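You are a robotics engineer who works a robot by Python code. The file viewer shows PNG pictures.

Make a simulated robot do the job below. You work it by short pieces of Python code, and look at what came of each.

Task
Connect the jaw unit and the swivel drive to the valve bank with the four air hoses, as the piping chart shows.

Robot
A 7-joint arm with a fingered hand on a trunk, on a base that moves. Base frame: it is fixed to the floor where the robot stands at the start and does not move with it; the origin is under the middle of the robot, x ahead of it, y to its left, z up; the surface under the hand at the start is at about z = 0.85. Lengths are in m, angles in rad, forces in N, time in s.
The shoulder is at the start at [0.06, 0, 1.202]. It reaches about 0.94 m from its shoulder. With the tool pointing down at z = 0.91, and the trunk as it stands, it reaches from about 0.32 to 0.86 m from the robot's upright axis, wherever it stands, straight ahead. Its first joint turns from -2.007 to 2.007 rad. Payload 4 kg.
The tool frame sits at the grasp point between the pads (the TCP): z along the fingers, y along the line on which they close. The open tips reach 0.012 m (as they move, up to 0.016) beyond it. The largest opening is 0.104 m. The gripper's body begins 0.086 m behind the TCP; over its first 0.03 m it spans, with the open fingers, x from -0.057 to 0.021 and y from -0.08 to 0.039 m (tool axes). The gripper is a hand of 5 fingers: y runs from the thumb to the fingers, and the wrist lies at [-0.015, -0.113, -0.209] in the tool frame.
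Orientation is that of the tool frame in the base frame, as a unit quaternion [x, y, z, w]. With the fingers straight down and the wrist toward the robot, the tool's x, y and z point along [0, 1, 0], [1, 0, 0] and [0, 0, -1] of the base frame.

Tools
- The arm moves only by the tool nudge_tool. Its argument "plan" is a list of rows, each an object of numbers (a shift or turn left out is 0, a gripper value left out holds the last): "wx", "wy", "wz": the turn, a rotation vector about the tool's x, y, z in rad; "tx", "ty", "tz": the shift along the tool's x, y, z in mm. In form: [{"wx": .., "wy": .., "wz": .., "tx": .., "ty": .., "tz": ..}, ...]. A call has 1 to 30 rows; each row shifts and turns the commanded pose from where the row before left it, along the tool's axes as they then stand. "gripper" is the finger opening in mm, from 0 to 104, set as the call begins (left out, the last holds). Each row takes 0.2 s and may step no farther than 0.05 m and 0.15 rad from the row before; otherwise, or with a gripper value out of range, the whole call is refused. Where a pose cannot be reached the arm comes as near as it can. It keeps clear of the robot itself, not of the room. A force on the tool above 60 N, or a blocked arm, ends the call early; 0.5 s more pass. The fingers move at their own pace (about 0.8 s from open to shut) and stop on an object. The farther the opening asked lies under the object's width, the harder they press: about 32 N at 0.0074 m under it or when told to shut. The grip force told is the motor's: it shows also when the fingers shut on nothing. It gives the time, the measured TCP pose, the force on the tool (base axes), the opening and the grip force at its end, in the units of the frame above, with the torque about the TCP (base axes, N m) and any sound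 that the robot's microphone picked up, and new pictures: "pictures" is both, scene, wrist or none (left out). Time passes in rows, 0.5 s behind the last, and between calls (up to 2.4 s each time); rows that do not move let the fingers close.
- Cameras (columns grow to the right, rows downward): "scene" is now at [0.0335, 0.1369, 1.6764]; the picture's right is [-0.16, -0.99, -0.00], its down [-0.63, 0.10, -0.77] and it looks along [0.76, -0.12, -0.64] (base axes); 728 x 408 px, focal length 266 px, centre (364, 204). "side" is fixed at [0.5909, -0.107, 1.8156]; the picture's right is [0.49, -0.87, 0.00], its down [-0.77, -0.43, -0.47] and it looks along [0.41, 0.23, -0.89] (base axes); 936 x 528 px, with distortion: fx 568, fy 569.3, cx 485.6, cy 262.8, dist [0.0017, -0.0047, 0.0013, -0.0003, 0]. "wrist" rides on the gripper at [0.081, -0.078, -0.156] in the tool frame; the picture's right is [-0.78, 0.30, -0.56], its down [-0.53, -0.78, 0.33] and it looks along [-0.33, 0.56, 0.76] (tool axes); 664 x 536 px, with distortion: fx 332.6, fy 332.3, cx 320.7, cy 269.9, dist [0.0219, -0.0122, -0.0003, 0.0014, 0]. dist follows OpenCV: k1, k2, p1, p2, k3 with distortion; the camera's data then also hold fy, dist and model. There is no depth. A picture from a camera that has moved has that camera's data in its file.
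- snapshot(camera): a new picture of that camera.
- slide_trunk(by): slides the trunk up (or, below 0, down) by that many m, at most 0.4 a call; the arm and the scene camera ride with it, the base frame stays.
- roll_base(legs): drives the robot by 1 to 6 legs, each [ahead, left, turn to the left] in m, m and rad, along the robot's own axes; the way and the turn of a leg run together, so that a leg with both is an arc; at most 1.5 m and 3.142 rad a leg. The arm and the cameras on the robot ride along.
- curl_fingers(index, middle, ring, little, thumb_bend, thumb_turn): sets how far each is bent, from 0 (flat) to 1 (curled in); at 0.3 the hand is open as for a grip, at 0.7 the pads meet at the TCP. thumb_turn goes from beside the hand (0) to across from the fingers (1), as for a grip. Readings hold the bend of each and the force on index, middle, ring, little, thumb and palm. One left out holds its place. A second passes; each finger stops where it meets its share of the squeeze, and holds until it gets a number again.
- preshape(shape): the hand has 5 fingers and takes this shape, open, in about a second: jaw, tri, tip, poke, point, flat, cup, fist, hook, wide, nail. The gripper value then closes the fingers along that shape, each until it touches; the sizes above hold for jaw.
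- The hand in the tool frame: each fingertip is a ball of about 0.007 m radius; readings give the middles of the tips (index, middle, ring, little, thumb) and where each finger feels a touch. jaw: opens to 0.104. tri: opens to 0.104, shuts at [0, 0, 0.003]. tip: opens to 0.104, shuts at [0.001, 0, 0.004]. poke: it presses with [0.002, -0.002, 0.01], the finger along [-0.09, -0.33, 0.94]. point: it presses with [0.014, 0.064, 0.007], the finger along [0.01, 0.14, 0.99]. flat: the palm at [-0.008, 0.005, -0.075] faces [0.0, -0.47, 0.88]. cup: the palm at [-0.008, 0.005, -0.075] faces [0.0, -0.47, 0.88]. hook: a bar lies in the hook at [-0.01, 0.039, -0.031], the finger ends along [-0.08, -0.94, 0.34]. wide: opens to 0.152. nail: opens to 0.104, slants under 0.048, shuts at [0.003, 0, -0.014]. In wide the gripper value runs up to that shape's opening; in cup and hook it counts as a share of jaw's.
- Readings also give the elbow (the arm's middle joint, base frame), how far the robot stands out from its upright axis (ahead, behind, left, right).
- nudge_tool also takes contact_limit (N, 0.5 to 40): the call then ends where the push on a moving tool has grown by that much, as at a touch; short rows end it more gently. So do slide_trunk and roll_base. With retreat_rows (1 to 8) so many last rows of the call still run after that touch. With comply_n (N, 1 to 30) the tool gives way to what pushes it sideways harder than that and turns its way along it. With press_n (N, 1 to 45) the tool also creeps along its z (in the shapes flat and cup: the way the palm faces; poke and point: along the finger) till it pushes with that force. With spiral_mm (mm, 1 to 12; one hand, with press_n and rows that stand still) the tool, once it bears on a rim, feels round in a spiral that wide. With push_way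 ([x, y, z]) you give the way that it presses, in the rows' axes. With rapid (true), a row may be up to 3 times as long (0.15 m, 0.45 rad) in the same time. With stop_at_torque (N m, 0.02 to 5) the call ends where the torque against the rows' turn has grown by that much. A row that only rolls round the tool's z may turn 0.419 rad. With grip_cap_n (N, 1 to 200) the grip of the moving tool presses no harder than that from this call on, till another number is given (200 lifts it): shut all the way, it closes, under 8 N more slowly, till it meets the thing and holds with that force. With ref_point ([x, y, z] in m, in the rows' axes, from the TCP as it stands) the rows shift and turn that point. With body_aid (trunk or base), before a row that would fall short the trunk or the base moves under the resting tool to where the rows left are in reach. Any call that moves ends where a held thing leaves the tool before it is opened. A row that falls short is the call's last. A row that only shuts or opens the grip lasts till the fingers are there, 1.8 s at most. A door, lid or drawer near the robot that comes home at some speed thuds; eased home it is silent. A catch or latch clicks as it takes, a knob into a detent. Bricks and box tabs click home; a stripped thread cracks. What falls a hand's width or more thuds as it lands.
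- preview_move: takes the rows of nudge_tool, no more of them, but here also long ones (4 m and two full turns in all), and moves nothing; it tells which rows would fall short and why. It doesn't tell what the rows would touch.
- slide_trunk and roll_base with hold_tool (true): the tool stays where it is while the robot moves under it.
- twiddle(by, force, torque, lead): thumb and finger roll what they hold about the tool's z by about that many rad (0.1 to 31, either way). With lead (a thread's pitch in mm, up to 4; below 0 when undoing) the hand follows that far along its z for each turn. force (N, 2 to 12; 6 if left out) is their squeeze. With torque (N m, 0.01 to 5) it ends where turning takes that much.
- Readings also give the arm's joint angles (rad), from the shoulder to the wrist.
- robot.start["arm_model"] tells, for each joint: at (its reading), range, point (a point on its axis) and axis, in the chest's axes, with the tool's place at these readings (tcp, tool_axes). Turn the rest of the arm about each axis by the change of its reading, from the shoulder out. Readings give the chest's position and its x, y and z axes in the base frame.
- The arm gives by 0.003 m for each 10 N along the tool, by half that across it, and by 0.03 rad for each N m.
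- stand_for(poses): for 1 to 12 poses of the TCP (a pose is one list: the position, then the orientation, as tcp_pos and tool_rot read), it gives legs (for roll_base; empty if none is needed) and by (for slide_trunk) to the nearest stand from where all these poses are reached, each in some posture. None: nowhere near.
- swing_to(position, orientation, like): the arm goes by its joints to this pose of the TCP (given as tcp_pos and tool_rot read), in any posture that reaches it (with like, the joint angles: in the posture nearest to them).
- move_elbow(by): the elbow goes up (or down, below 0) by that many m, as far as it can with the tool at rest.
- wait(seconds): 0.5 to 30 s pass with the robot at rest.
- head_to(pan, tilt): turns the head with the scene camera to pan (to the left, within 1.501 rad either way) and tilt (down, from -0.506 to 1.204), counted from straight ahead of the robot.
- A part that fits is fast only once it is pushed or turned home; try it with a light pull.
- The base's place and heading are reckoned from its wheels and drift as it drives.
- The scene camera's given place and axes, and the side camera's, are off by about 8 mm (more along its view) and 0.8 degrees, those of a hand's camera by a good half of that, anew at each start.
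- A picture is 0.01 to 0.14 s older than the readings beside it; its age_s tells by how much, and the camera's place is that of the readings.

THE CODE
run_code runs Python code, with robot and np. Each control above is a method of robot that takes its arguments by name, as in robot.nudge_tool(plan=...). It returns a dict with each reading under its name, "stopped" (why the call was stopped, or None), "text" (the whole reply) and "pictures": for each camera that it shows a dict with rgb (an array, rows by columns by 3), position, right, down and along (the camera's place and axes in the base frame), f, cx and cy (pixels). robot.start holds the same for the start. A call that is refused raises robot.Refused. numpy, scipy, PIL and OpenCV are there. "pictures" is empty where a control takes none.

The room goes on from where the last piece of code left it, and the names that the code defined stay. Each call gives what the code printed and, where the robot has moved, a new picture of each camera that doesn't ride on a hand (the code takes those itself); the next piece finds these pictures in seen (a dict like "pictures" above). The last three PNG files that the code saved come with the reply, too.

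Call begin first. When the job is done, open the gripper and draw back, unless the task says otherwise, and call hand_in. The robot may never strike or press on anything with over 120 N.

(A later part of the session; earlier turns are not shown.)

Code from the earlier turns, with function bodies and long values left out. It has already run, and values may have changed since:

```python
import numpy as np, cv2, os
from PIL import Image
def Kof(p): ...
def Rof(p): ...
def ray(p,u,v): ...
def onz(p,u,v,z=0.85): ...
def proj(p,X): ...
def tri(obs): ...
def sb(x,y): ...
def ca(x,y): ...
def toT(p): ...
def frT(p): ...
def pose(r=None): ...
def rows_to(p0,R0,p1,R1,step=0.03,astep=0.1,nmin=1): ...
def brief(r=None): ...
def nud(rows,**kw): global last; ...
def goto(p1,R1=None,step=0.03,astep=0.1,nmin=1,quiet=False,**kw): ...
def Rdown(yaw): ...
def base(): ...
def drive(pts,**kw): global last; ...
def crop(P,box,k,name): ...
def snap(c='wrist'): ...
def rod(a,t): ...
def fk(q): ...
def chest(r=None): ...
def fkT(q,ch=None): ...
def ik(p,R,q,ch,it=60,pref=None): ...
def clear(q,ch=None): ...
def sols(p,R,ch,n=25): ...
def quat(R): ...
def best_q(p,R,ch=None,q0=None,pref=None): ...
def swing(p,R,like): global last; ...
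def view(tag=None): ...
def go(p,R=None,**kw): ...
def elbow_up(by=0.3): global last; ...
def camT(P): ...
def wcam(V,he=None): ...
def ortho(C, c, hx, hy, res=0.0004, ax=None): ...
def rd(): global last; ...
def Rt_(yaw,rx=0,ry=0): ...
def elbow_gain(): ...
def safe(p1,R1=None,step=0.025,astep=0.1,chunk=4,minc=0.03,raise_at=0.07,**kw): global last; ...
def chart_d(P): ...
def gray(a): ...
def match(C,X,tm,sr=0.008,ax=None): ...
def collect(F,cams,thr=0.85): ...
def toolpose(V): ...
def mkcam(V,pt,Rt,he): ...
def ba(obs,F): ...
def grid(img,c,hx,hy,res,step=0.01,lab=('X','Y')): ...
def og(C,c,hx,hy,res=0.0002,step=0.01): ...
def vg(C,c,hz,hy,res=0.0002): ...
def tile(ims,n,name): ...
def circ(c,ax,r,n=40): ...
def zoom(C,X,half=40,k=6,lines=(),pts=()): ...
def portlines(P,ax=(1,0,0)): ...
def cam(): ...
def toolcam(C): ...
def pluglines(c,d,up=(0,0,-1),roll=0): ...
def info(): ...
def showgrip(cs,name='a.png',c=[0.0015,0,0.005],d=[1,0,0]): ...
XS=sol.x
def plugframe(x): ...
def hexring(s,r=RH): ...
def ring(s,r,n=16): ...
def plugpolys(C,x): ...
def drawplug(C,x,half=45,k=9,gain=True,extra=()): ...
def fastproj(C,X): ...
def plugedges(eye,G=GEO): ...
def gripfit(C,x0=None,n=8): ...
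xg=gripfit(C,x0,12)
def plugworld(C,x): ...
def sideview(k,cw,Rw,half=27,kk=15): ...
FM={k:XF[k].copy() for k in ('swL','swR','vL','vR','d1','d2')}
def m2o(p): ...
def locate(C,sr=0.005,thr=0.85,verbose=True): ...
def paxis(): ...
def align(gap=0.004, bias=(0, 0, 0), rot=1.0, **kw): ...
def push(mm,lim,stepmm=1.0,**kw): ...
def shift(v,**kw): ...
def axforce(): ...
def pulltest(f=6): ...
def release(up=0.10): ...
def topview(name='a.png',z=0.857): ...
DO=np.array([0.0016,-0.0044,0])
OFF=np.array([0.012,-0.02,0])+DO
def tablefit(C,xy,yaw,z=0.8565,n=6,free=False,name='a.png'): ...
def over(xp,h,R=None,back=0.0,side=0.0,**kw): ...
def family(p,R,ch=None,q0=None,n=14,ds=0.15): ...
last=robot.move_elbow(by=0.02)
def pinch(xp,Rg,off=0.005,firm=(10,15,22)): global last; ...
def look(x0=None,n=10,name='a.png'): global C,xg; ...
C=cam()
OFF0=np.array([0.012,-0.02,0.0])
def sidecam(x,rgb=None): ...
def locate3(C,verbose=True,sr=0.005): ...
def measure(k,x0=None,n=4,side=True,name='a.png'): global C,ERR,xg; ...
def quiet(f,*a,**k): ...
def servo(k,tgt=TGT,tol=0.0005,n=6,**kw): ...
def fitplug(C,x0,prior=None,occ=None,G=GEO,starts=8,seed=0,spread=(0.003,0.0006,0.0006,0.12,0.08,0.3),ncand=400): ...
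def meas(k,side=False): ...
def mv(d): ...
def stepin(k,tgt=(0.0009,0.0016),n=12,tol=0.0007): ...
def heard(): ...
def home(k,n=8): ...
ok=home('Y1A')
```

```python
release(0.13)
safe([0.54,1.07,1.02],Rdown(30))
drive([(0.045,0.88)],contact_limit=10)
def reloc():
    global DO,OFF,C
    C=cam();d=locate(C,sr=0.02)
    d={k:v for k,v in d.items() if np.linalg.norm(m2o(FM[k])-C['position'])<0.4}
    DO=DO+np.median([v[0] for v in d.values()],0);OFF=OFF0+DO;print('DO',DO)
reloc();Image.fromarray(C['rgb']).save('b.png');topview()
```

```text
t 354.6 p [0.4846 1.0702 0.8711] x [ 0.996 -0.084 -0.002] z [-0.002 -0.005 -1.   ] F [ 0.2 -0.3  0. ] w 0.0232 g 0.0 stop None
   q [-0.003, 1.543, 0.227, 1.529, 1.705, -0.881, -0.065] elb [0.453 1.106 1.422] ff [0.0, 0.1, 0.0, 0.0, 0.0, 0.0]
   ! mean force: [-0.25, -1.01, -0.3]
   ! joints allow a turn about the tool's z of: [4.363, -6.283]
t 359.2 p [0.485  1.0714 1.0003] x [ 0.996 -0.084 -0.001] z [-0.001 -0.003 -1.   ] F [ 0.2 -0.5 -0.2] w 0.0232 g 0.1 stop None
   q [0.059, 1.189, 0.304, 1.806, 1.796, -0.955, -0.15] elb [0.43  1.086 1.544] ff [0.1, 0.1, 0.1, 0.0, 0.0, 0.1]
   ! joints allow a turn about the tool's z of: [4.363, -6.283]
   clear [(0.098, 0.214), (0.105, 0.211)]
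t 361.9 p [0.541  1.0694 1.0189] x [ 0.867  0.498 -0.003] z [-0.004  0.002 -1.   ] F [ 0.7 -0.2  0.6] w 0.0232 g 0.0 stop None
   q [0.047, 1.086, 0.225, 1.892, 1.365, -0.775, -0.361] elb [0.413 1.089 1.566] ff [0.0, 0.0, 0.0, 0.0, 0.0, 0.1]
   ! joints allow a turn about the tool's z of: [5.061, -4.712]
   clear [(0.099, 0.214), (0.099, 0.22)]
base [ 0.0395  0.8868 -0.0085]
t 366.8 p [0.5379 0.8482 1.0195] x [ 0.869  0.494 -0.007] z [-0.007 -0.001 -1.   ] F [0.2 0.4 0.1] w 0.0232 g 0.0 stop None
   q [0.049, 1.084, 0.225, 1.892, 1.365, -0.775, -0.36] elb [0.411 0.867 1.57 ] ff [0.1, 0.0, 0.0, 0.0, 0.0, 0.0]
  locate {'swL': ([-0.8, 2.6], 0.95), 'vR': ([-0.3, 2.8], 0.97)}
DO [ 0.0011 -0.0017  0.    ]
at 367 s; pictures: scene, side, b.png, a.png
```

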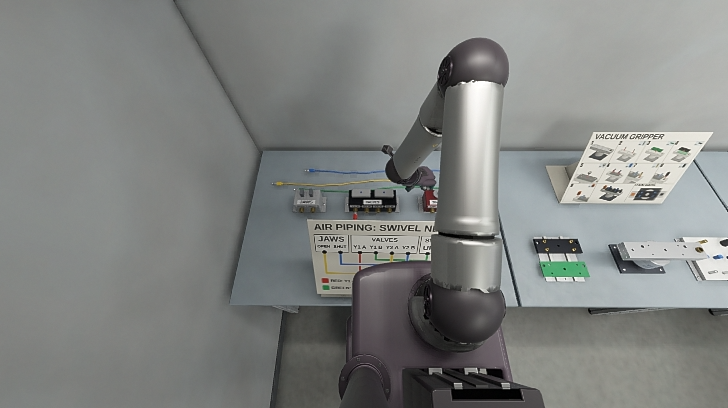

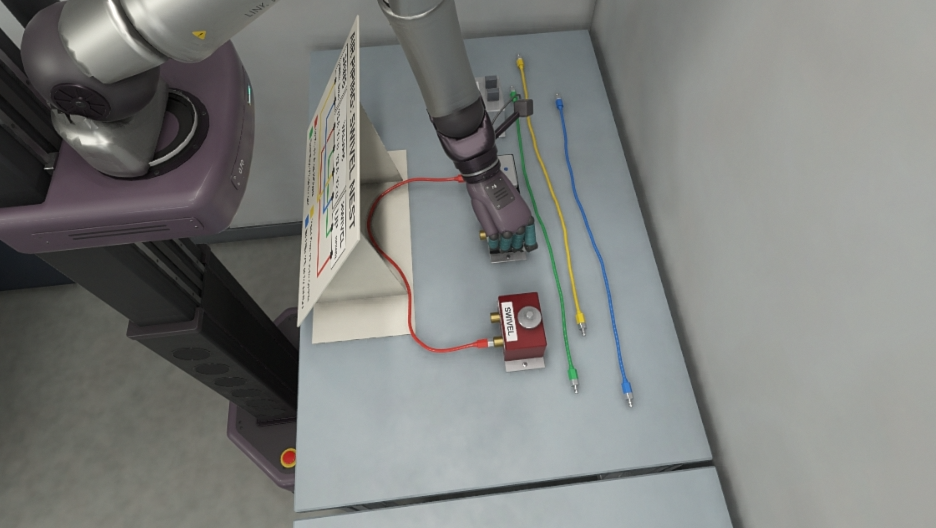

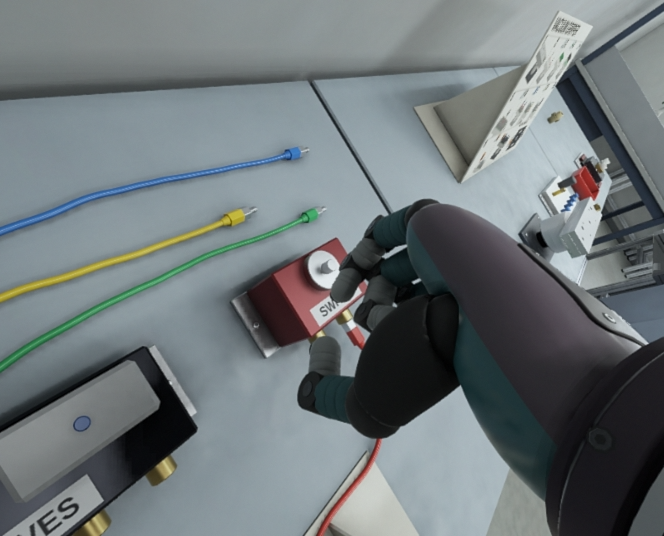

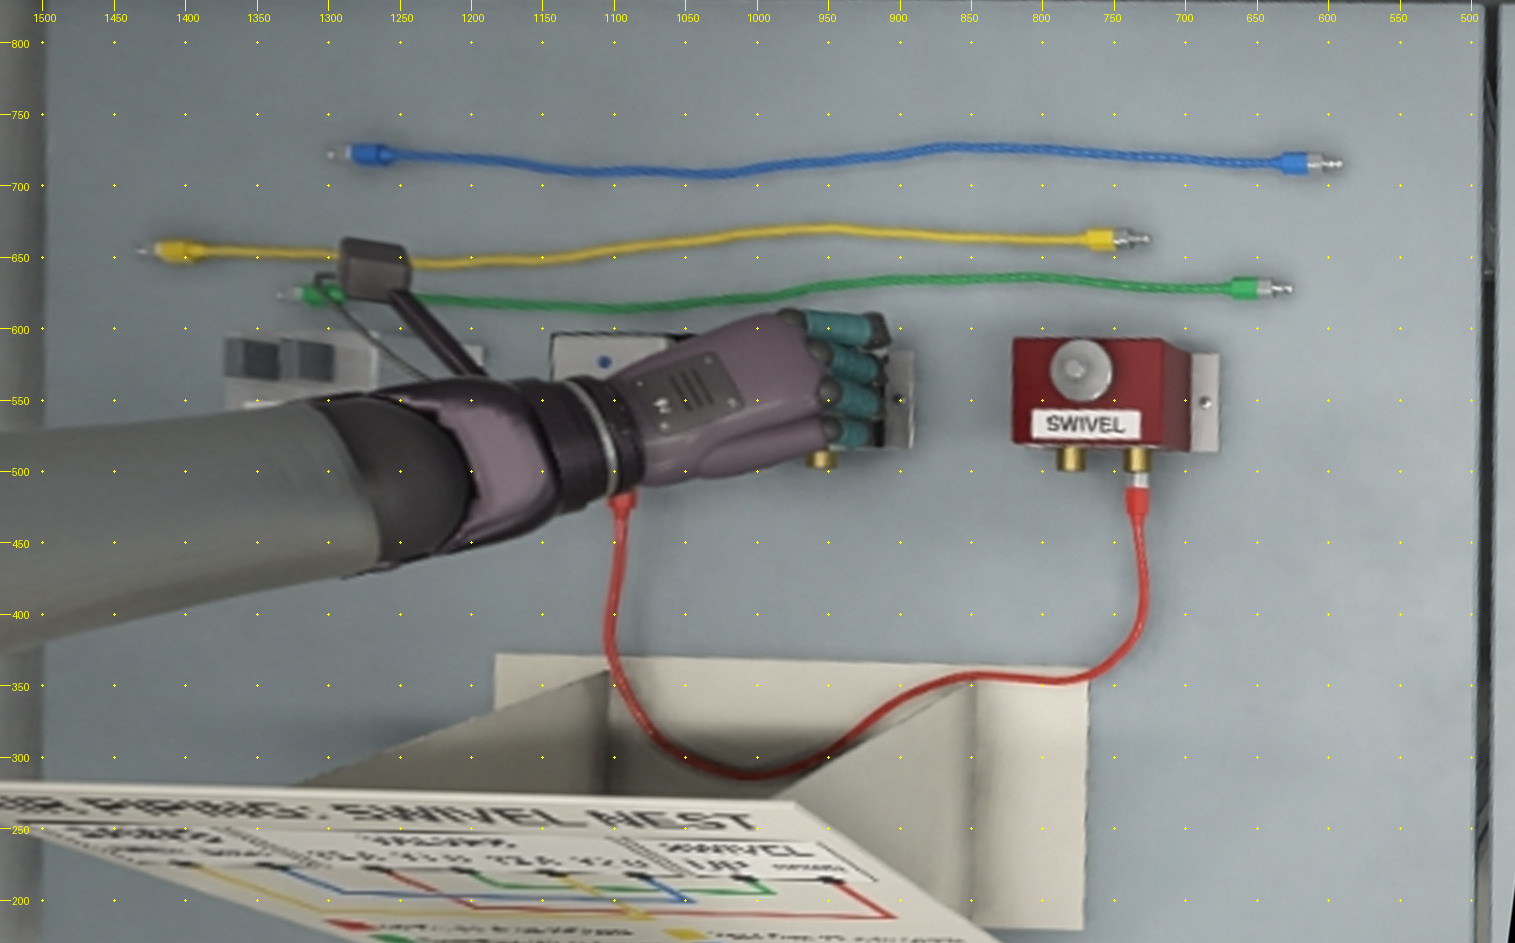

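```python
nud([{}]*2,gripper=26)
safe([0.62,0.68,1.0],Rdown(75))
safe([0.629,0.645,0.90],Rdown(90))
C=cam();xp=tablefit(C,(0.629,0.652),-90);Image.fromarray(C['rgb']).save('b.png')
```

```text
t 371.3 p [0.6198 0.6808 1.0011] x [0.263 0.965 0.004] z [ 0.01   0.002 -1.   ] F [-0.5 -0.   1. ] w 0.0266 g 0.0 stop None
   q [0.635, 1.199, 0.258, 1.616, 0.087, -0.288, -0.449] elb [0.363 0.692 1.532] ff [0.0, 0.0, 0.0, 0.1, 0.0, 0.1]
   ! joints allow a turn about the tool's z of: [0.524, -2.967]
   clear [(0.106, 0.197), (0.135, 0.156)]
t 373.6 p [0.6288 0.6452 0.8983] x [0.003 1.    0.004] z [ 0.001  0.004 -1.   ] F [ 0.5  0.  -0.9] w 0.0266 g 0.0 stop None
   q [0.888, 1.581, 0.504, 1.251, -0.368, -0.082, -0.623] elb [0.319 0.613 1.403] ff [0.1, 0.0, 0.1, 0.0, 0.0, 0.0]
   ! joints allow a turn about the tool's z of: [0.873, -1.047]
   clear [(0.137, 0.151), (0.137, 0.147)]
  tablefit [-102, -102, -102, -102, -102, -101, -100] [0.6281 0.6523 0.8564] [-86.9   4.   -2. ]
at 374 s; pictures: scene, side, a.png, b.png
```

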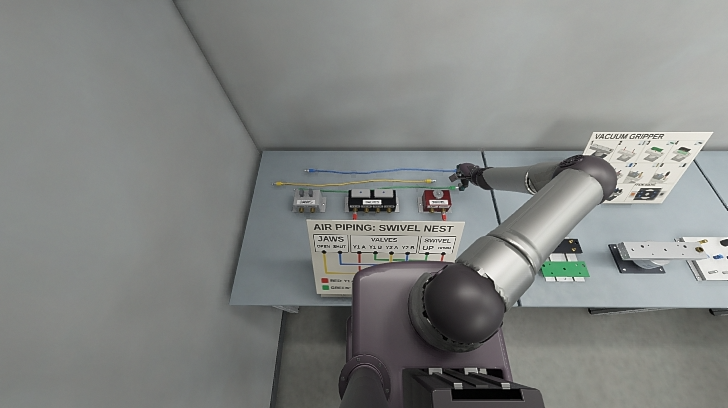

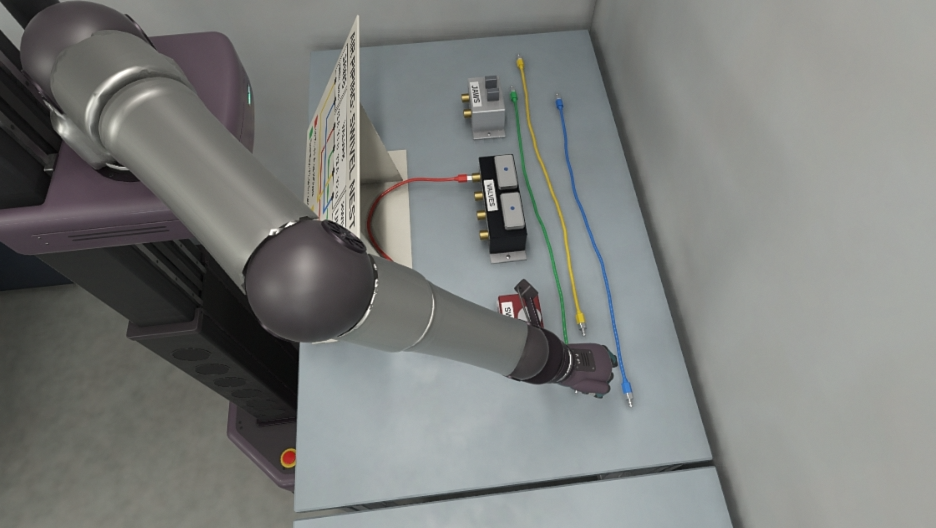

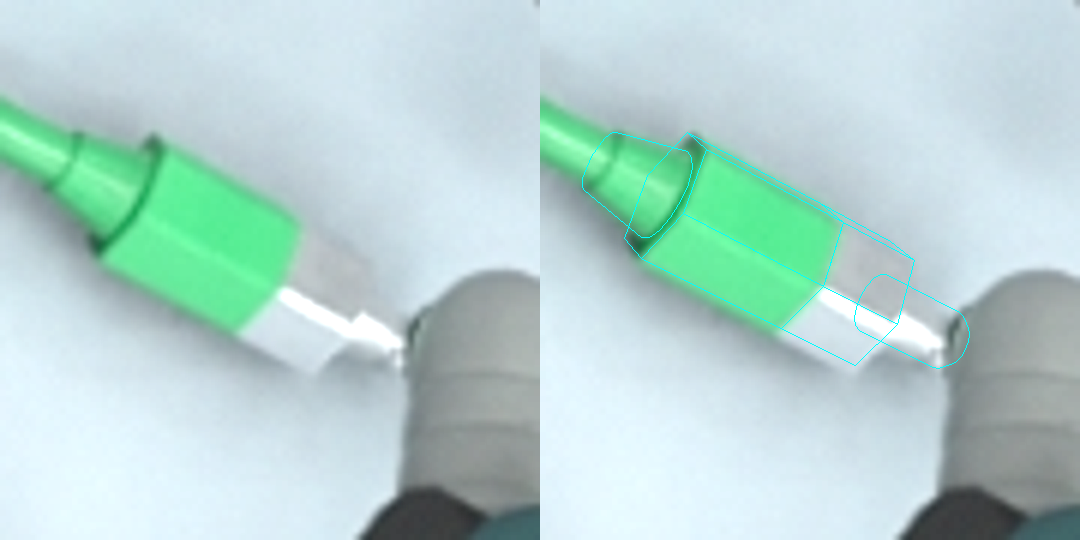

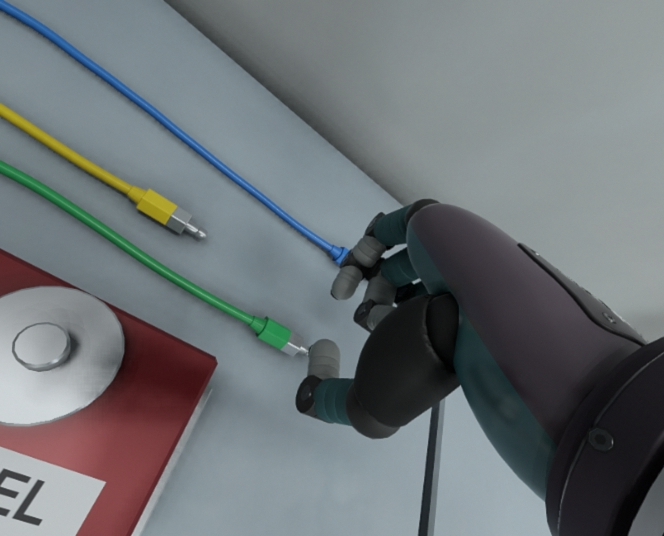

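```python
Rg=Rdown(91.5)
goto(xp[:3]-Rg@[0.002,0,-0.0135]+[0,0,0.018],Rg,step=0.015)
C=cam();xp=tablefit(C,xp[:2],-88)
ok=pinch(xp,Rg,off=0.002);print(ok);C=cam();crop(C,(230,220,430,420),4,'a.png')
```

```text
t 375.2 p [0.6284 0.6502 0.8617] x [-0.025  1.    -0.001] z [-0.004 -0.001 -1.   ] F [ 0.6  0.  -0.1] w 0.0266 g 0.1 stop None
   q [0.887, 1.689, 0.532, 1.159, -0.421, -0.072, -0.654] elb [0.319 0.614 1.36 ] ff [0.0, 0.1, 0.0, 0.1, 0.0, 0.0]
   ! joints allow a turn about the tool's z of: [0.873, -0.524]
  tablefit [-91, -90, -90, -90, -90, -90, -89] [0.628  0.6522 0.8564] [-87.4   3.   -2.6]
t 378.6 p [0.6291 0.65   0.8425] x [-0.023  1.    -0.001] z [ 0.008 -0.    -1.   ] F [-0.6  0.9  3.9] w 0.0264 g 0.1 stop None
   q [0.899, 1.758, 0.567, 1.098, -0.456, -0.063, -0.675] elb [0.315 0.619 1.338] ff [3.2, 0.0, 0.0, 0.0, 0.7, 0.1]
   ! mean force: [0.16, -0.12, 1.53]
   ! touch: [[0.0061, 0.0164, -0.0071], -, -, -, [0.002, -0.0215, -0.0065]]
   ! joints allow a turn about the tool's z of: [0.873, -0.349]
   tips [[0.0014, 0.0201, -0.0139], [-0.0095, -0.0042, -0.0471], [0.0025, -0.021, -0.0149]] touch [[0.0061, 0.0164, -0.0071], None, None, None, [0.002, -0.0215, -0.0065]]
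t 380.5 p [0.6288 0.6496 0.8424] x [-0.025  1.    -0.   ] z [ 0.006  0.    -1.   ] F [-0.3 -0.3  2.7] w 0.0124 g 4.3 stop None
   q [0.899, 1.756, 0.565, 1.096, -0.456, -0.061, -0.675] elb [0.315 0.619 1.338] ff [5.7, 0.0, 0.1, 0.0, 6.0, 0.0]
   ! mean force: [-0.03, -0.43, 2.84]
   ! touch: [[0.0043, 0.0093, -0.0143], -, -, -, [0.0017, -0.0091, -0.0125]]
   ! joints allow a turn about the tool's z of: [0.873, -0.349]
   tips [[0.0037, 0.0115, -0.0136], [-0.0082, -0.0033, -0.0558], [0.0028, -0.0136, -0.0152]] touch [[0.0043, 0.0093, -0.0143], None, None, None, [0.0017, -0.0091, -0.0125]]
t 384.9 p [0.6277 0.6522 0.8571] x [-0.025  1.    -0.   ] z [ 0.006  0.    -1.   ] F [-0.3  0.1  0. ] w 0.0066 g 22.3 stop None
   q [0.894, 1.707, 0.543, 1.15, -0.435, -0.077, -0.66] elb [0.318 0.613 1.356] ff [19.2, 0.0, 0.1, 0.0, 19.2, 0.1]
   ! mean force: [-0.2, 0.27, -0.49]
   ! touch: [[0.0025, 0.0066, -0.0134], -, -, -, [0.0021, -0.0089, -0.0148]]
   ! joints allow a turn about the tool's z of: [0.873, -0.524]
   tips [[0.0041, 0.0095, -0.0141], [-0.0072, -0.0021, -0.0573], [0.0019, -0.0128, -0.0155]] touch [[0.0025, 0.0066, -0.0134], None, None, None, [0.0021, -0.0089, -0.0148]]
True
at 385 s; pictures: scene, side, a.png
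```

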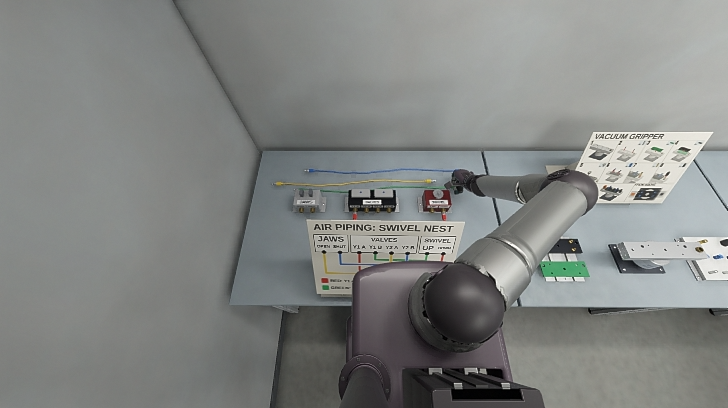

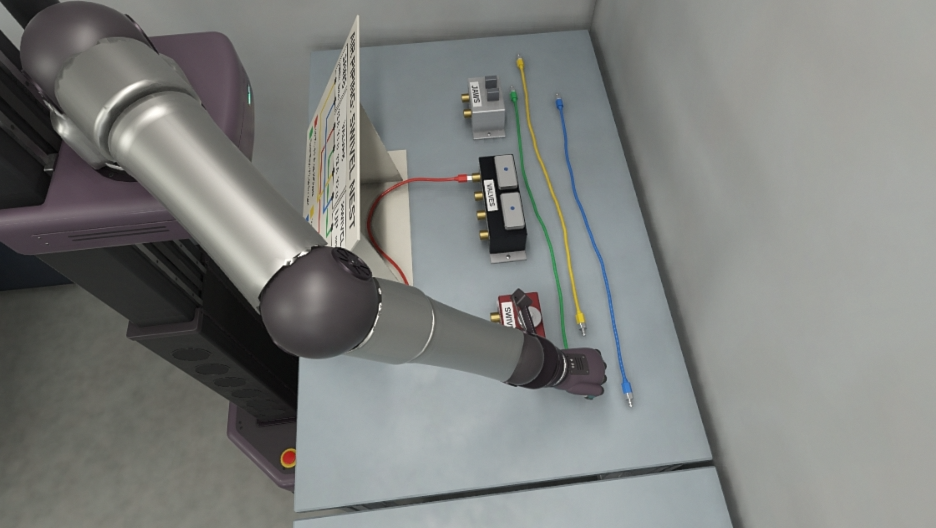

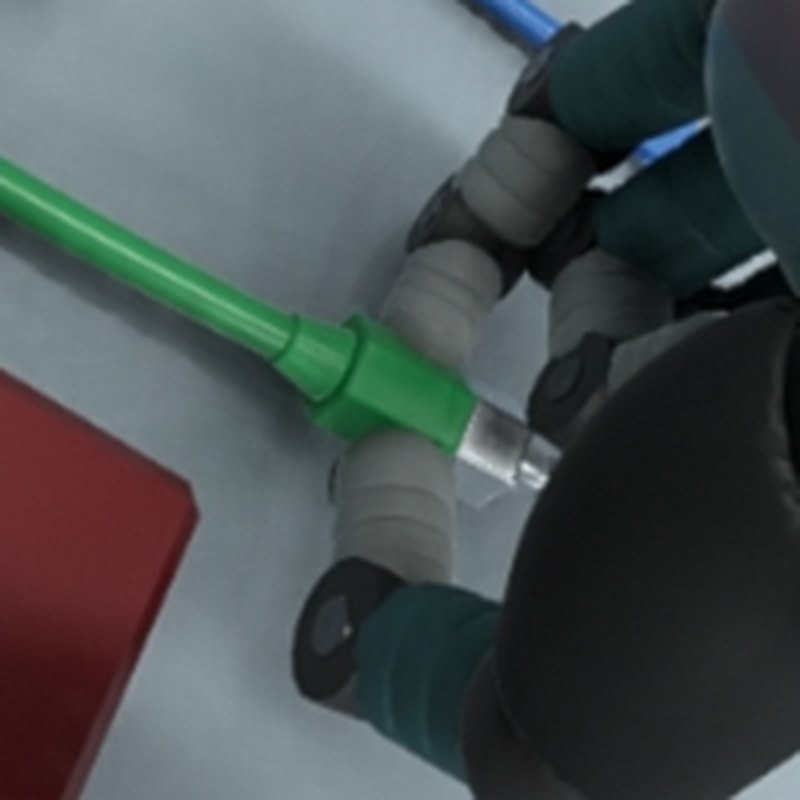

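```python
safe([0.63,0.66,0.97],Rdown(90),step=0.015,chunk=8)
safe([0.63,0.72,1.10],Rt_(90,0,-15),step=0.02,chunk=8)
safe([0.63,0.84,1.28],Rt_(90,0,-30),step=0.02,chunk=8)
print(pose()[1])
```

```text
t 387.5 p [0.6313 0.6583 0.9701] x [-0.006  1.    -0.001] z [ 0.002 -0.001 -1.   ] F [ 0.5 -0.3 -0.6] w 0.0066 g 21.9 stop None
   q [0.85, 1.368, 0.459, 1.433, -0.304, -0.094, -0.562] elb [0.326 0.624 1.475] ff [19.2, 0.1, 0.1, 0.1, 19.2, 0.0]
   ! touch: [[0.0029, 0.0063, -0.0141], -, -, -, [0.0025, -0.0093, -0.014]]
   ! joints allow a turn about the tool's z of: [0.873, -1.745]
   clear [(0.151, 0.145)]
t 390.5 p [0.6317 0.72   1.099 ] x [ 0.002  0.966 -0.259] z [-0.005 -0.259 -0.966] F [ 0.4  0.9 -0.1] w 0.0065 g 22.5 stop None
   q [0.281, 0.913, -0.009, 1.765, 0.101, -0.223, -0.482] elb [0.369 0.807 1.618] ff [19.3, 0.1, 0.0, 0.1, 19.3, 0.1]
   ! touch: [[0.0026, 0.006, -0.0154], -, -, -, [0.0019, -0.0089, -0.014]]
   ! joints allow a turn about the tool's z of: [0.698, -3.316]
   clear [(0.17, 0.145)]
t 394.0 p [0.6286 0.8424 1.2791] x [-0.002  0.865 -0.501] z [-0.002 -0.501 -0.865] F [ 0.4  0.3 -0.5] w 0.0065 g 21.9 stop None
   q [-0.885, 0.752, -1.026, 1.862, 0.426, 0.194, -0.358] elb [0.255 1.07  1.66 ] ff [19.4, 0.0, 0.0, 0.1, 19.3, 0.1]
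   ! touch: [[0.0038, 0.0064, -0.0154], -, -, -, [0.0023, -0.0084, -0.0136]]
   ! joints allow a turn about the tool's z of: [3.142, -3.316]
   clear [(0.218, 0.147), (0.249, 0.148)]
[[-0.0019  1.     -0.0019]
 [ 0.8654  0.0007 -0.5011]
 [-0.501  -0.0027 -0.8654]]
at 394 s; pictures: scene, side
```

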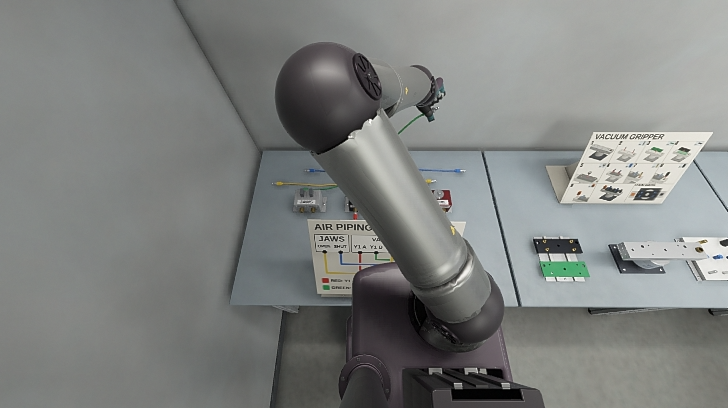

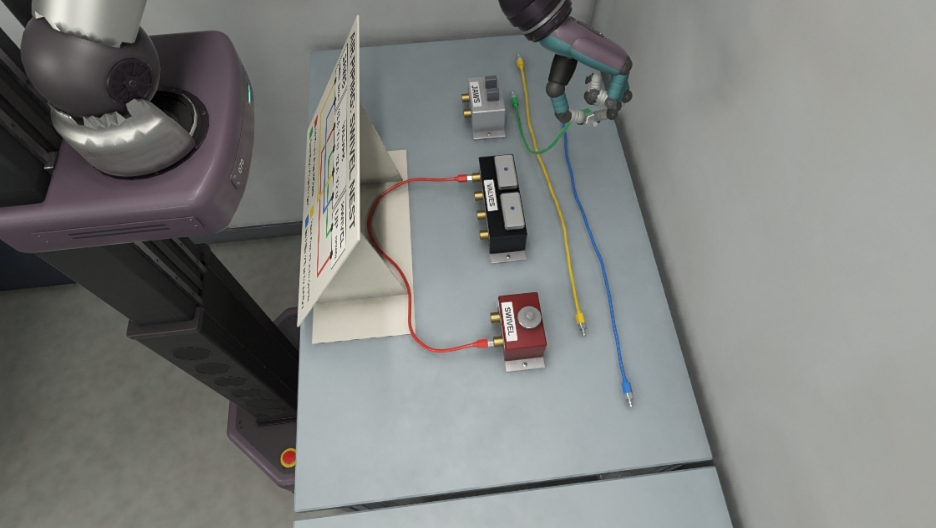

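```python
safe([0.63,1.0,1.46],Rt_(90,0,-35),step=0.02,chunk=8)
safe([0.63,1.06,1.54],Rt_(90,0,-35),step=0.012,chunk=10)
safe([0.62,1.07,1.61],Rt_(90,0,-35),step=0.012,chunk=10)
last=robot.wait(seconds=2)
C=cam();Image.fromarray(C['rgb']).save('b.png')
```

```text
t 398.8 p [0.6259 1.0027 1.4573] x [-0.003  0.819 -0.574] z [ 0.008 -0.574 -0.819] F [-0.3 -0.4 -0.3] w 0.0071 g 22.2 stop None
   q [-1.349, 0.85, -1.491, 1.468, 0.304, 0.871, -0.108] elb [0.16  1.143 1.638] ff [20.4, 0.0, 0.1, 0.0, 20.1, 0.1]
   ! touch: [[0.005, 0.0056, -0.0144], -, -, -, [0.0023, -0.0078, -0.0143]]
   ! joints allow a turn about the tool's z of: [1.745, -1.92]
   clear [(0.249, 0.146), (0.248, 0.15)]
t 401.1 p [0.6316 1.059  1.5414] x [ 0.001  0.816 -0.577] z [-0.006 -0.577 -0.816] F [-0.7 -0.4 -0.6] w 0.0071 g 22.4 stop None
   q [-1.276, 0.838, -1.501, 1.121, 0.284, 1.182, -0.073] elb [0.178 1.135 1.639] ff [20.5, 0.1, 0.1, 0.1, 20.0, 0.0]
   ! touch: [[0.0029, 0.006, -0.014], -, -, -, [0.0029, -0.0077, -0.014]]
   ! joints allow a turn about the tool's z of: [1.396, -1.571]
   clear [(0.248, 0.144)]
t 402.8 p [0.6209 1.0665 1.6095] x [ 0.007  0.822 -0.569] z [ 0.002 -0.569 -0.822] F [-1.   0.2 -0.4] w 0.0071 g 22.5 stop None
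   q [-1.22, 0.777, -1.496, 0.918, 0.257, 1.353, -0.084] elb [0.189 1.115 1.654] ff [20.5, 0.0, 0.0, 0.0, 20.0, 0.0]
   ! touch: [[0.0027, 0.0062, -0.014], -, -, -, [0.0029, -0.0083, -0.014]]
   ! joints allow a turn about the tool's z of: [1.222, -1.222]
   clear [(0.248, 0.156)]
at 406 s; pictures: scene, side, b.png
```

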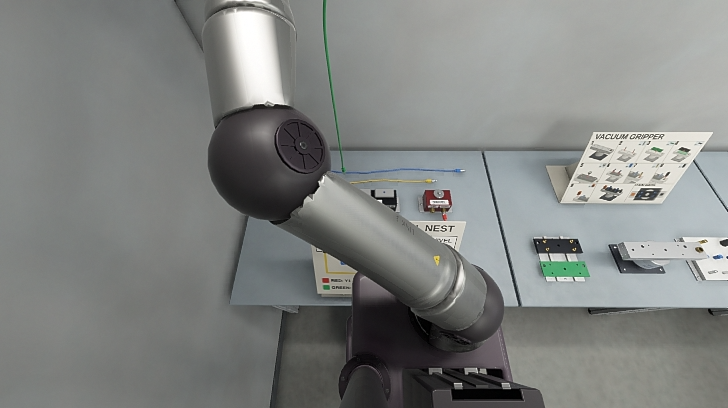

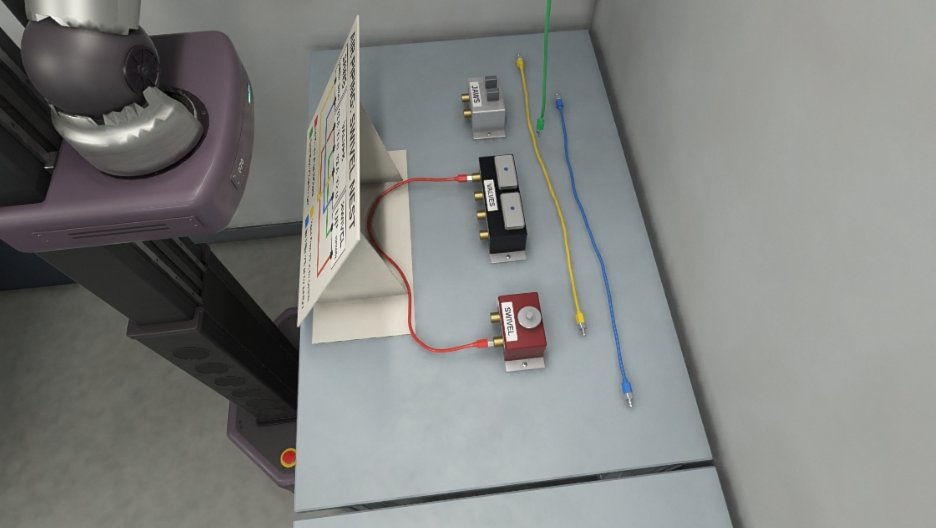

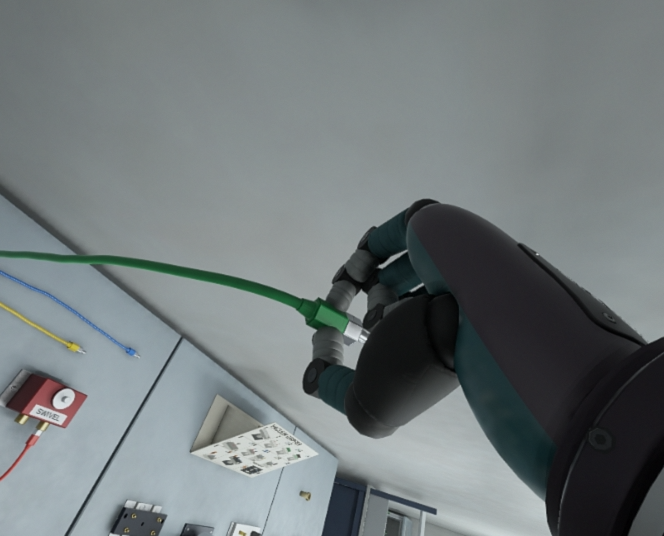

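```python
def trisd(us,uc):
    Sx=sidecam(XS);Sx['position']=Sx['position']+DO
    return tri([(Sx,*us),(camT(snap('scene')),*uc)])
print(trisd((540.5,125),(343,170)),pose()[0])
safe([0.50,1.09,1.61],step=0.008,chunk=20)
safe([0.43,1.19,1.60],step=0.008,chunk=20)
last=robot.wait(seconds=2)
```

```text
(array([0.6452, 1.1179, 0.9717]), [0.0026, 0.0026]) [0.621  1.0667 1.6093]
t 411.7 p [0.4973 1.0924 1.6114] x [ 0.009  0.823 -0.568] z [ 0.002 -0.568 -0.823] F [-0.1  0.2 -0.9] w 0.0068 g 21.7 stop None
   q [-1.73, 0.738, -1.773, 1.236, 0.147, 1.368, -0.021] elb [0.062 1.119 1.664] ff [20.9, 0.0, 0.0, 0.0, 20.8, 0.0]
   ! touch: [[0.0034, 0.0057, -0.0146], -, -, -, [0.0033, -0.0082, -0.0136]]
   ! joints allow a turn about the tool's z of: [1.396, -1.571]
   clear [(0.249, 0.266)]
t 415.3 p [0.429  1.1874 1.6023] x [ 0.006  0.822 -0.57 ] z [-0.001 -0.57  -0.822] F [-0.7  0.2 -1. ] w 0.0068 g 22.0 stop None
   q [-1.829, 0.86, -1.778, 1.115, 0.206, 1.564, 0.115] elb [0.034 1.145 1.632] ff [20.8, 0.0, 0.0, 0.0, 20.9, 0.1]
   ! touch: [[0.0028, 0.0052, -0.0149], -, -, -, [0.0027, -0.0079, -0.0142]]
   ! joints allow a turn about the tool's z of: [1.047, 0.0]
   clear [(0.249, 0.17)]
at 417 s; pictures: scene, side
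```

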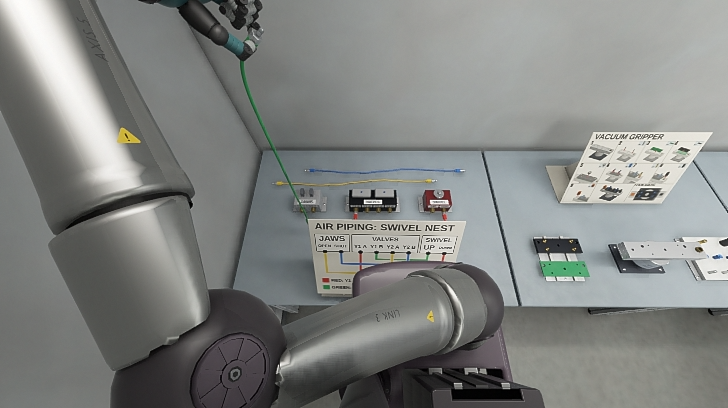

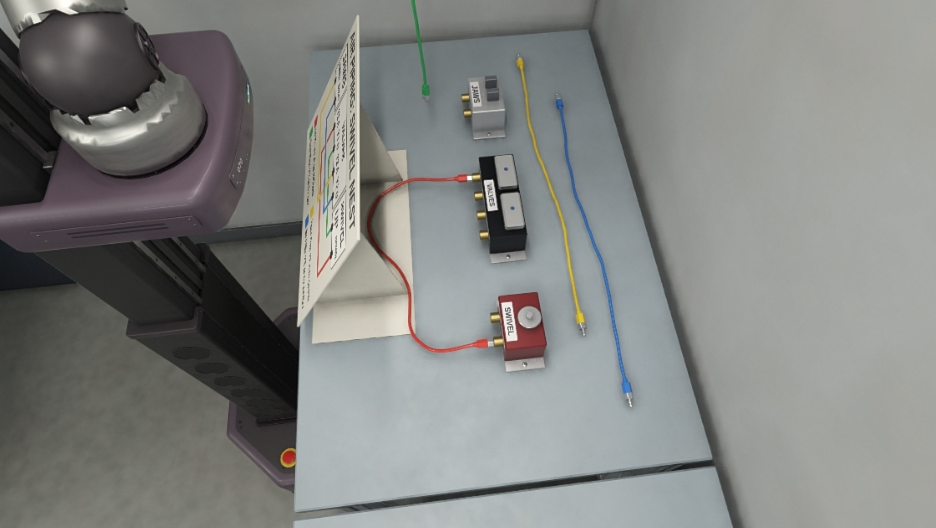

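```python
path=[([0.43,1.27,1.56],Rt_(90,0,-35)),([0.43,1.27,1.517],Rt_(90,0,-35)),([0.43,1.19,1.48],Rt_(90,0,-35)),([0.44,1.07,1.41],Rt_(90,5,-35)),([0.46,0.92,1.29],Rt_(90,15,-30)),([0.47,0.80,1.16],Rt_(90,15,-25)),([0.46,0.70,1.01],Rt_(90,15,-12)),([0.43,0.65,0.91],Rt_(90,5,0)),([0.43,0.63,0.87],Rt_(90,0,0))]
q=last['joint angles']
for p,R in path:
    q,e=best_q(p,R,q0=q);print(p,round(e,4),clear(q),q.round(2))
for p,R in path[:4]:
    if not safe(p,R,step=0.01,chunk=12):break
topview()
```

```text
[0.43, 1.27, 1.56] 0.0001 (0.249, 0.088) [-1.17  0.56 -0.02  0.89 -0.85  1.82  0.78]
[0.43, 1.27, 1.517] 0.0 (0.249, 0.088) [-1.17  0.55 -0.01  1.03 -0.83  1.74  0.87]
[0.43, 1.19, 1.48] 0.0 (0.249, 0.168) [-1.11  0.35 -0.03  1.43 -0.83  1.55  0.97]
[0.44, 1.07, 1.41] 0.0 (0.249, 0.284) [-0.97  0.19 -0.09  1.83 -0.82  1.29  1.  ]
[0.46, 0.92, 1.29] 0.0001 (0.174, 0.294) [-0.48  0.24 -0.07  2.11 -0.87  0.82  0.94]
[0.47, 0.8, 1.16] 0.0001 (0.108, 0.284) [-0.    0.55 -0.01  2.21 -1.69  0.39  1.51]
[0.46, 0.7, 1.01] 0.0001 (0.047, 0.294) [ 0.6   1.03  0.15  2.   -2.87  0.33  2.27]
[0.43, 0.65, 0.91] 0.0001 (0.052, 0.338) [ 1.46  1.58  0.64  1.78 -2.83  0.28  1.36]
[0.43, 0.63, 0.87] 0.0007 (0.07, 0.345) [ 1.62  1.79  0.72  1.65 -2.83  0.22  1.09]
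t 419.9 p [0.4294 1.2697 1.559 ] x [-0.005  0.819 -0.573] z [-0.    -0.573 -0.819] F [ 0.2 -0.5 -0.5] w 0.0068 g 22.1 stop None
   q [-1.696, 0.976, -1.648, 0.894, 0.297, 1.667, 0.244] elb [0.065 1.173 1.601] ff [21.8, 0.0, 0.0, 0.1, 21.5, 0.0]
   ! touch: [[0.0022, 0.0059, -0.0142], -, -, -, [0.0008, -0.0076, -0.0146]]
   ! joints allow a turn about the tool's z of: [0.698, -1.745]
   clear [(0.25, 0.087)]
t 421.4 p [0.4311 1.2723 1.5162] x [ 0.001  0.818 -0.575] z [ 0.004 -0.575 -0.818] F [ 0.5 -0.1  0.2] w 0.0068 g 21.7 stop None
   q [-1.756, 1.037, -1.66, 1.025, 0.328, 1.574, 0.269] elb [0.048 1.18  1.582] ff [22.2, 0.1, 0.0, 0.0, 21.8, 0.0]
   ! touch: [[0.0036, 0.0056, -0.0143], -, -, -, [0.0022, -0.0084, -0.0137]]
   ! joints allow a turn about the tool's z of: [0.698, -1.92]
   clear [(0.25, 0.084)]
t 425.2 p [0.4309 1.1899 1.4815] x [ 0.001  0.822 -0.569] z [-0.005 -0.569 -0.822] F [-0.3 -0.  -0.5] w 0.006 g 21.5 stop None
   q [-1.585, 0.414, -0.682, 1.428, -0.602, 1.435, 0.833] elb [0.101 1.025 1.724] ff [19.9, 0.0, 0.1, 0.0, 19.9, 0.1]
   ! touch: [[0.0029, 0.0061, -0.0138], -, -, -, [0.0015, -0.0082, -0.0143]]
   ! joints allow a turn about the tool's z of: [1.222, -2.269]
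   clear [(0.248, 0.167)]
t 429.2 p [0.4394 1.0702 1.4091] x [ 0.001  0.821 -0.571] z [-0.085 -0.569 -0.818] F [ 0.2  0.2 -0.1] w 0.0064 g 22.2 stop None
   q [-1.527, 0.239, -0.735, 1.827, -0.698, 1.204, 0.906] elb [0.106 0.968 1.746] ff [20.7, 0.1, 0.0, 0.1, 20.3, 0.1]
   ! touch: [[0.0043, 0.0053, -0.0142], -, -, -, [0.0039, -0.0079, -0.0142]]
   ! joints allow a turn about the tool's z of: [1.745, -2.618]
   clear [(0.248, 0.224), (0.248, 0.283)]
at 429 s; pictures: scene, side, a.png
```

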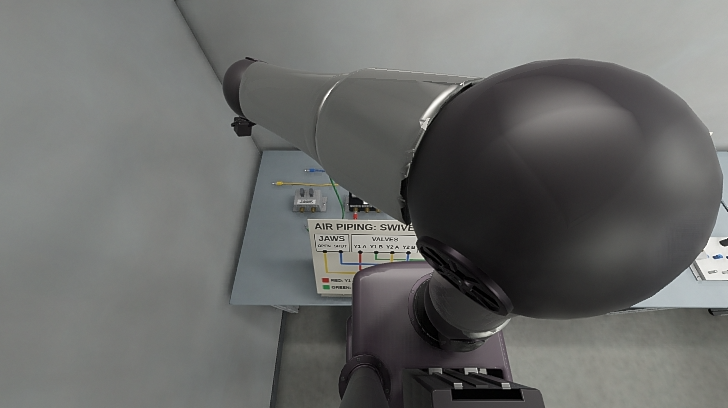

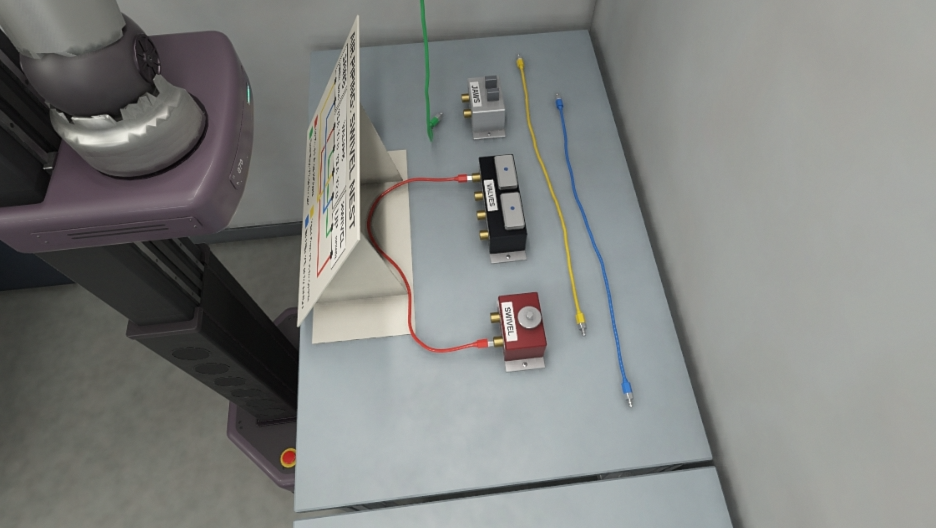

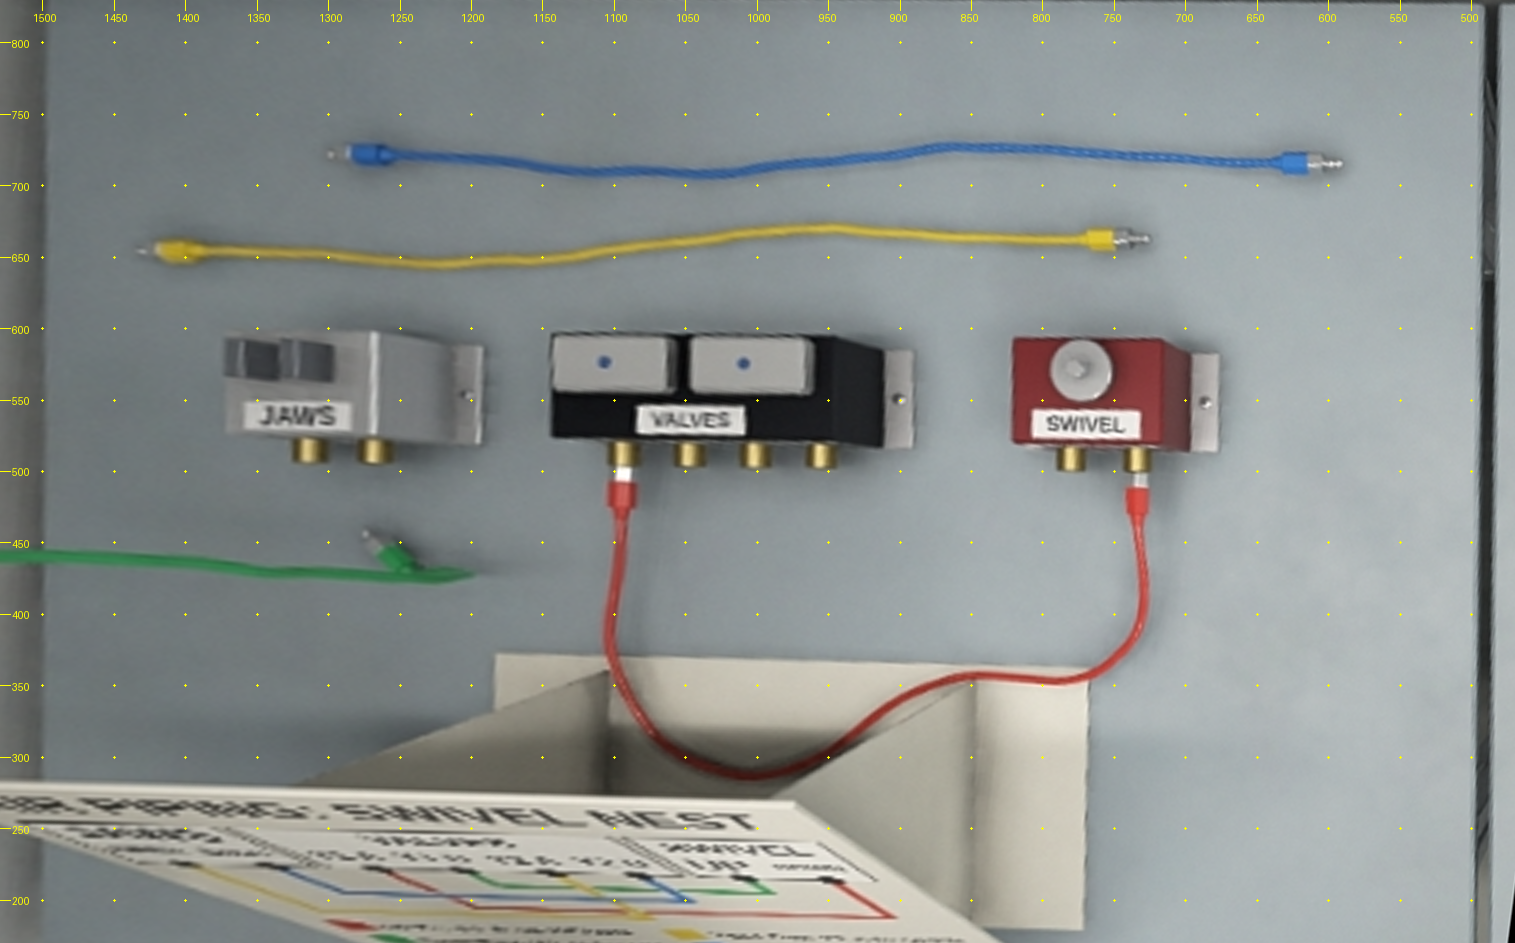

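```python
for p,R in [([0.46,0.91,1.28],Rt_(90,10,-30)),([0.47,0.77,1.14],Rt_(90,10,-25)),([0.47,0.68,1.01],Rt_(90,8,-12)),([0.45,0.63,0.91],Rt_(90,3,0))]:
    if not safe(p,R,step=0.015,chunk=4):break
topview()
```

```text
t 434.7 p [0.4596 0.9104 1.2794] x [-0.001  0.867 -0.499] z [-0.176 -0.491 -0.853] F [-0.7  0.9 -1.7] w 0.0063 g 21.8 stop None
   q [-1.204, 0.323, -0.878, 2.201, -0.752, 0.564, 0.867] elb [0.143 0.989 1.735] ff [21.1, 0.1, 0.0, 0.0, 20.7, 0.0]
   ! touch: [[0.0035, 0.0057, -0.0145], -, -, -, [0.0022, -0.0081, -0.014]]
   ! joints allow a turn about the tool's z of: [3.316, -3.84]
   clear [(0.232, 0.321), (0.204, 0.316), (0.184, 0.309), (0.162, 0.303)]
t 440.0 p [0.4731 0.7695 1.1384] x [-0.002  0.906 -0.423] z [-0.175 -0.417 -0.892] F [0.3 0.  0.5] w 0.0064 g 22.0 stop None
   q [-0.73, 0.948, -0.948, 2.257, -0.74, -0.353, 0.867] elb [0.317 1.076 1.608] ff [20.6, 0.0, 0.0, 0.1, 20.4, 0.1]
   ! touch: [[0.0045, 0.0056, -0.0139], -, -, -, [0.0028, -0.0081, -0.0131]]
   ! joints allow a turn about the tool's z of: [3.84, -5.934]
   clear [(0.141, 0.299), (0.12, 0.301), (0.099, 0.297), (0.082, 0.291)]
t 444.2 p [0.4718 0.6795 1.0091] x [-0.005  0.979 -0.203] z [-0.142 -0.202 -0.969] F [ 0.5  0.1 -1.7] w 0.0063 g 21.9 stop None
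   q [-0.209, 1.363, -0.812, 2.009, -0.7, -0.864, 0.805] elb [0.437 0.953 1.479] ff [20.3, 0.0, 0.1, 0.0, 20.1, 0.0]
   ! touch: [[0.0039, 0.0057, -0.014], -, -, -, [0.0033, -0.008, -0.0134]]
   ! joints allow a turn about the tool's z of: [4.014, -5.585]
   clear [(0.066, 0.292), (0.045, 0.294), (0.042, 0.295)]
t 449.6 p [0.4509 0.6311 0.9108] x [ 0.002  1.    -0.002] z [-0.053 -0.002 -0.999] F [-0.1 -0.3 -1.4] w 0.0062 g 21.3 stop None
   q [0.562, 1.398, -0.278, 1.717, -0.892, -0.759, 0.356] elb [0.394 0.7   1.466] ff [20.7, 0.0, 0.0, 0.0, 20.4, 0.0]
   ! touch: [[0.0039, 0.006, -0.0136], -, -, -, [0.0026, -0.0079, -0.0153]]
   ! joints allow a turn about the tool's z of: [4.189, -5.236]
   clear ['up', (0.055, 0.305), (0.073, 0.318)]
at 450 s; pictures: scene, side, a.png
```

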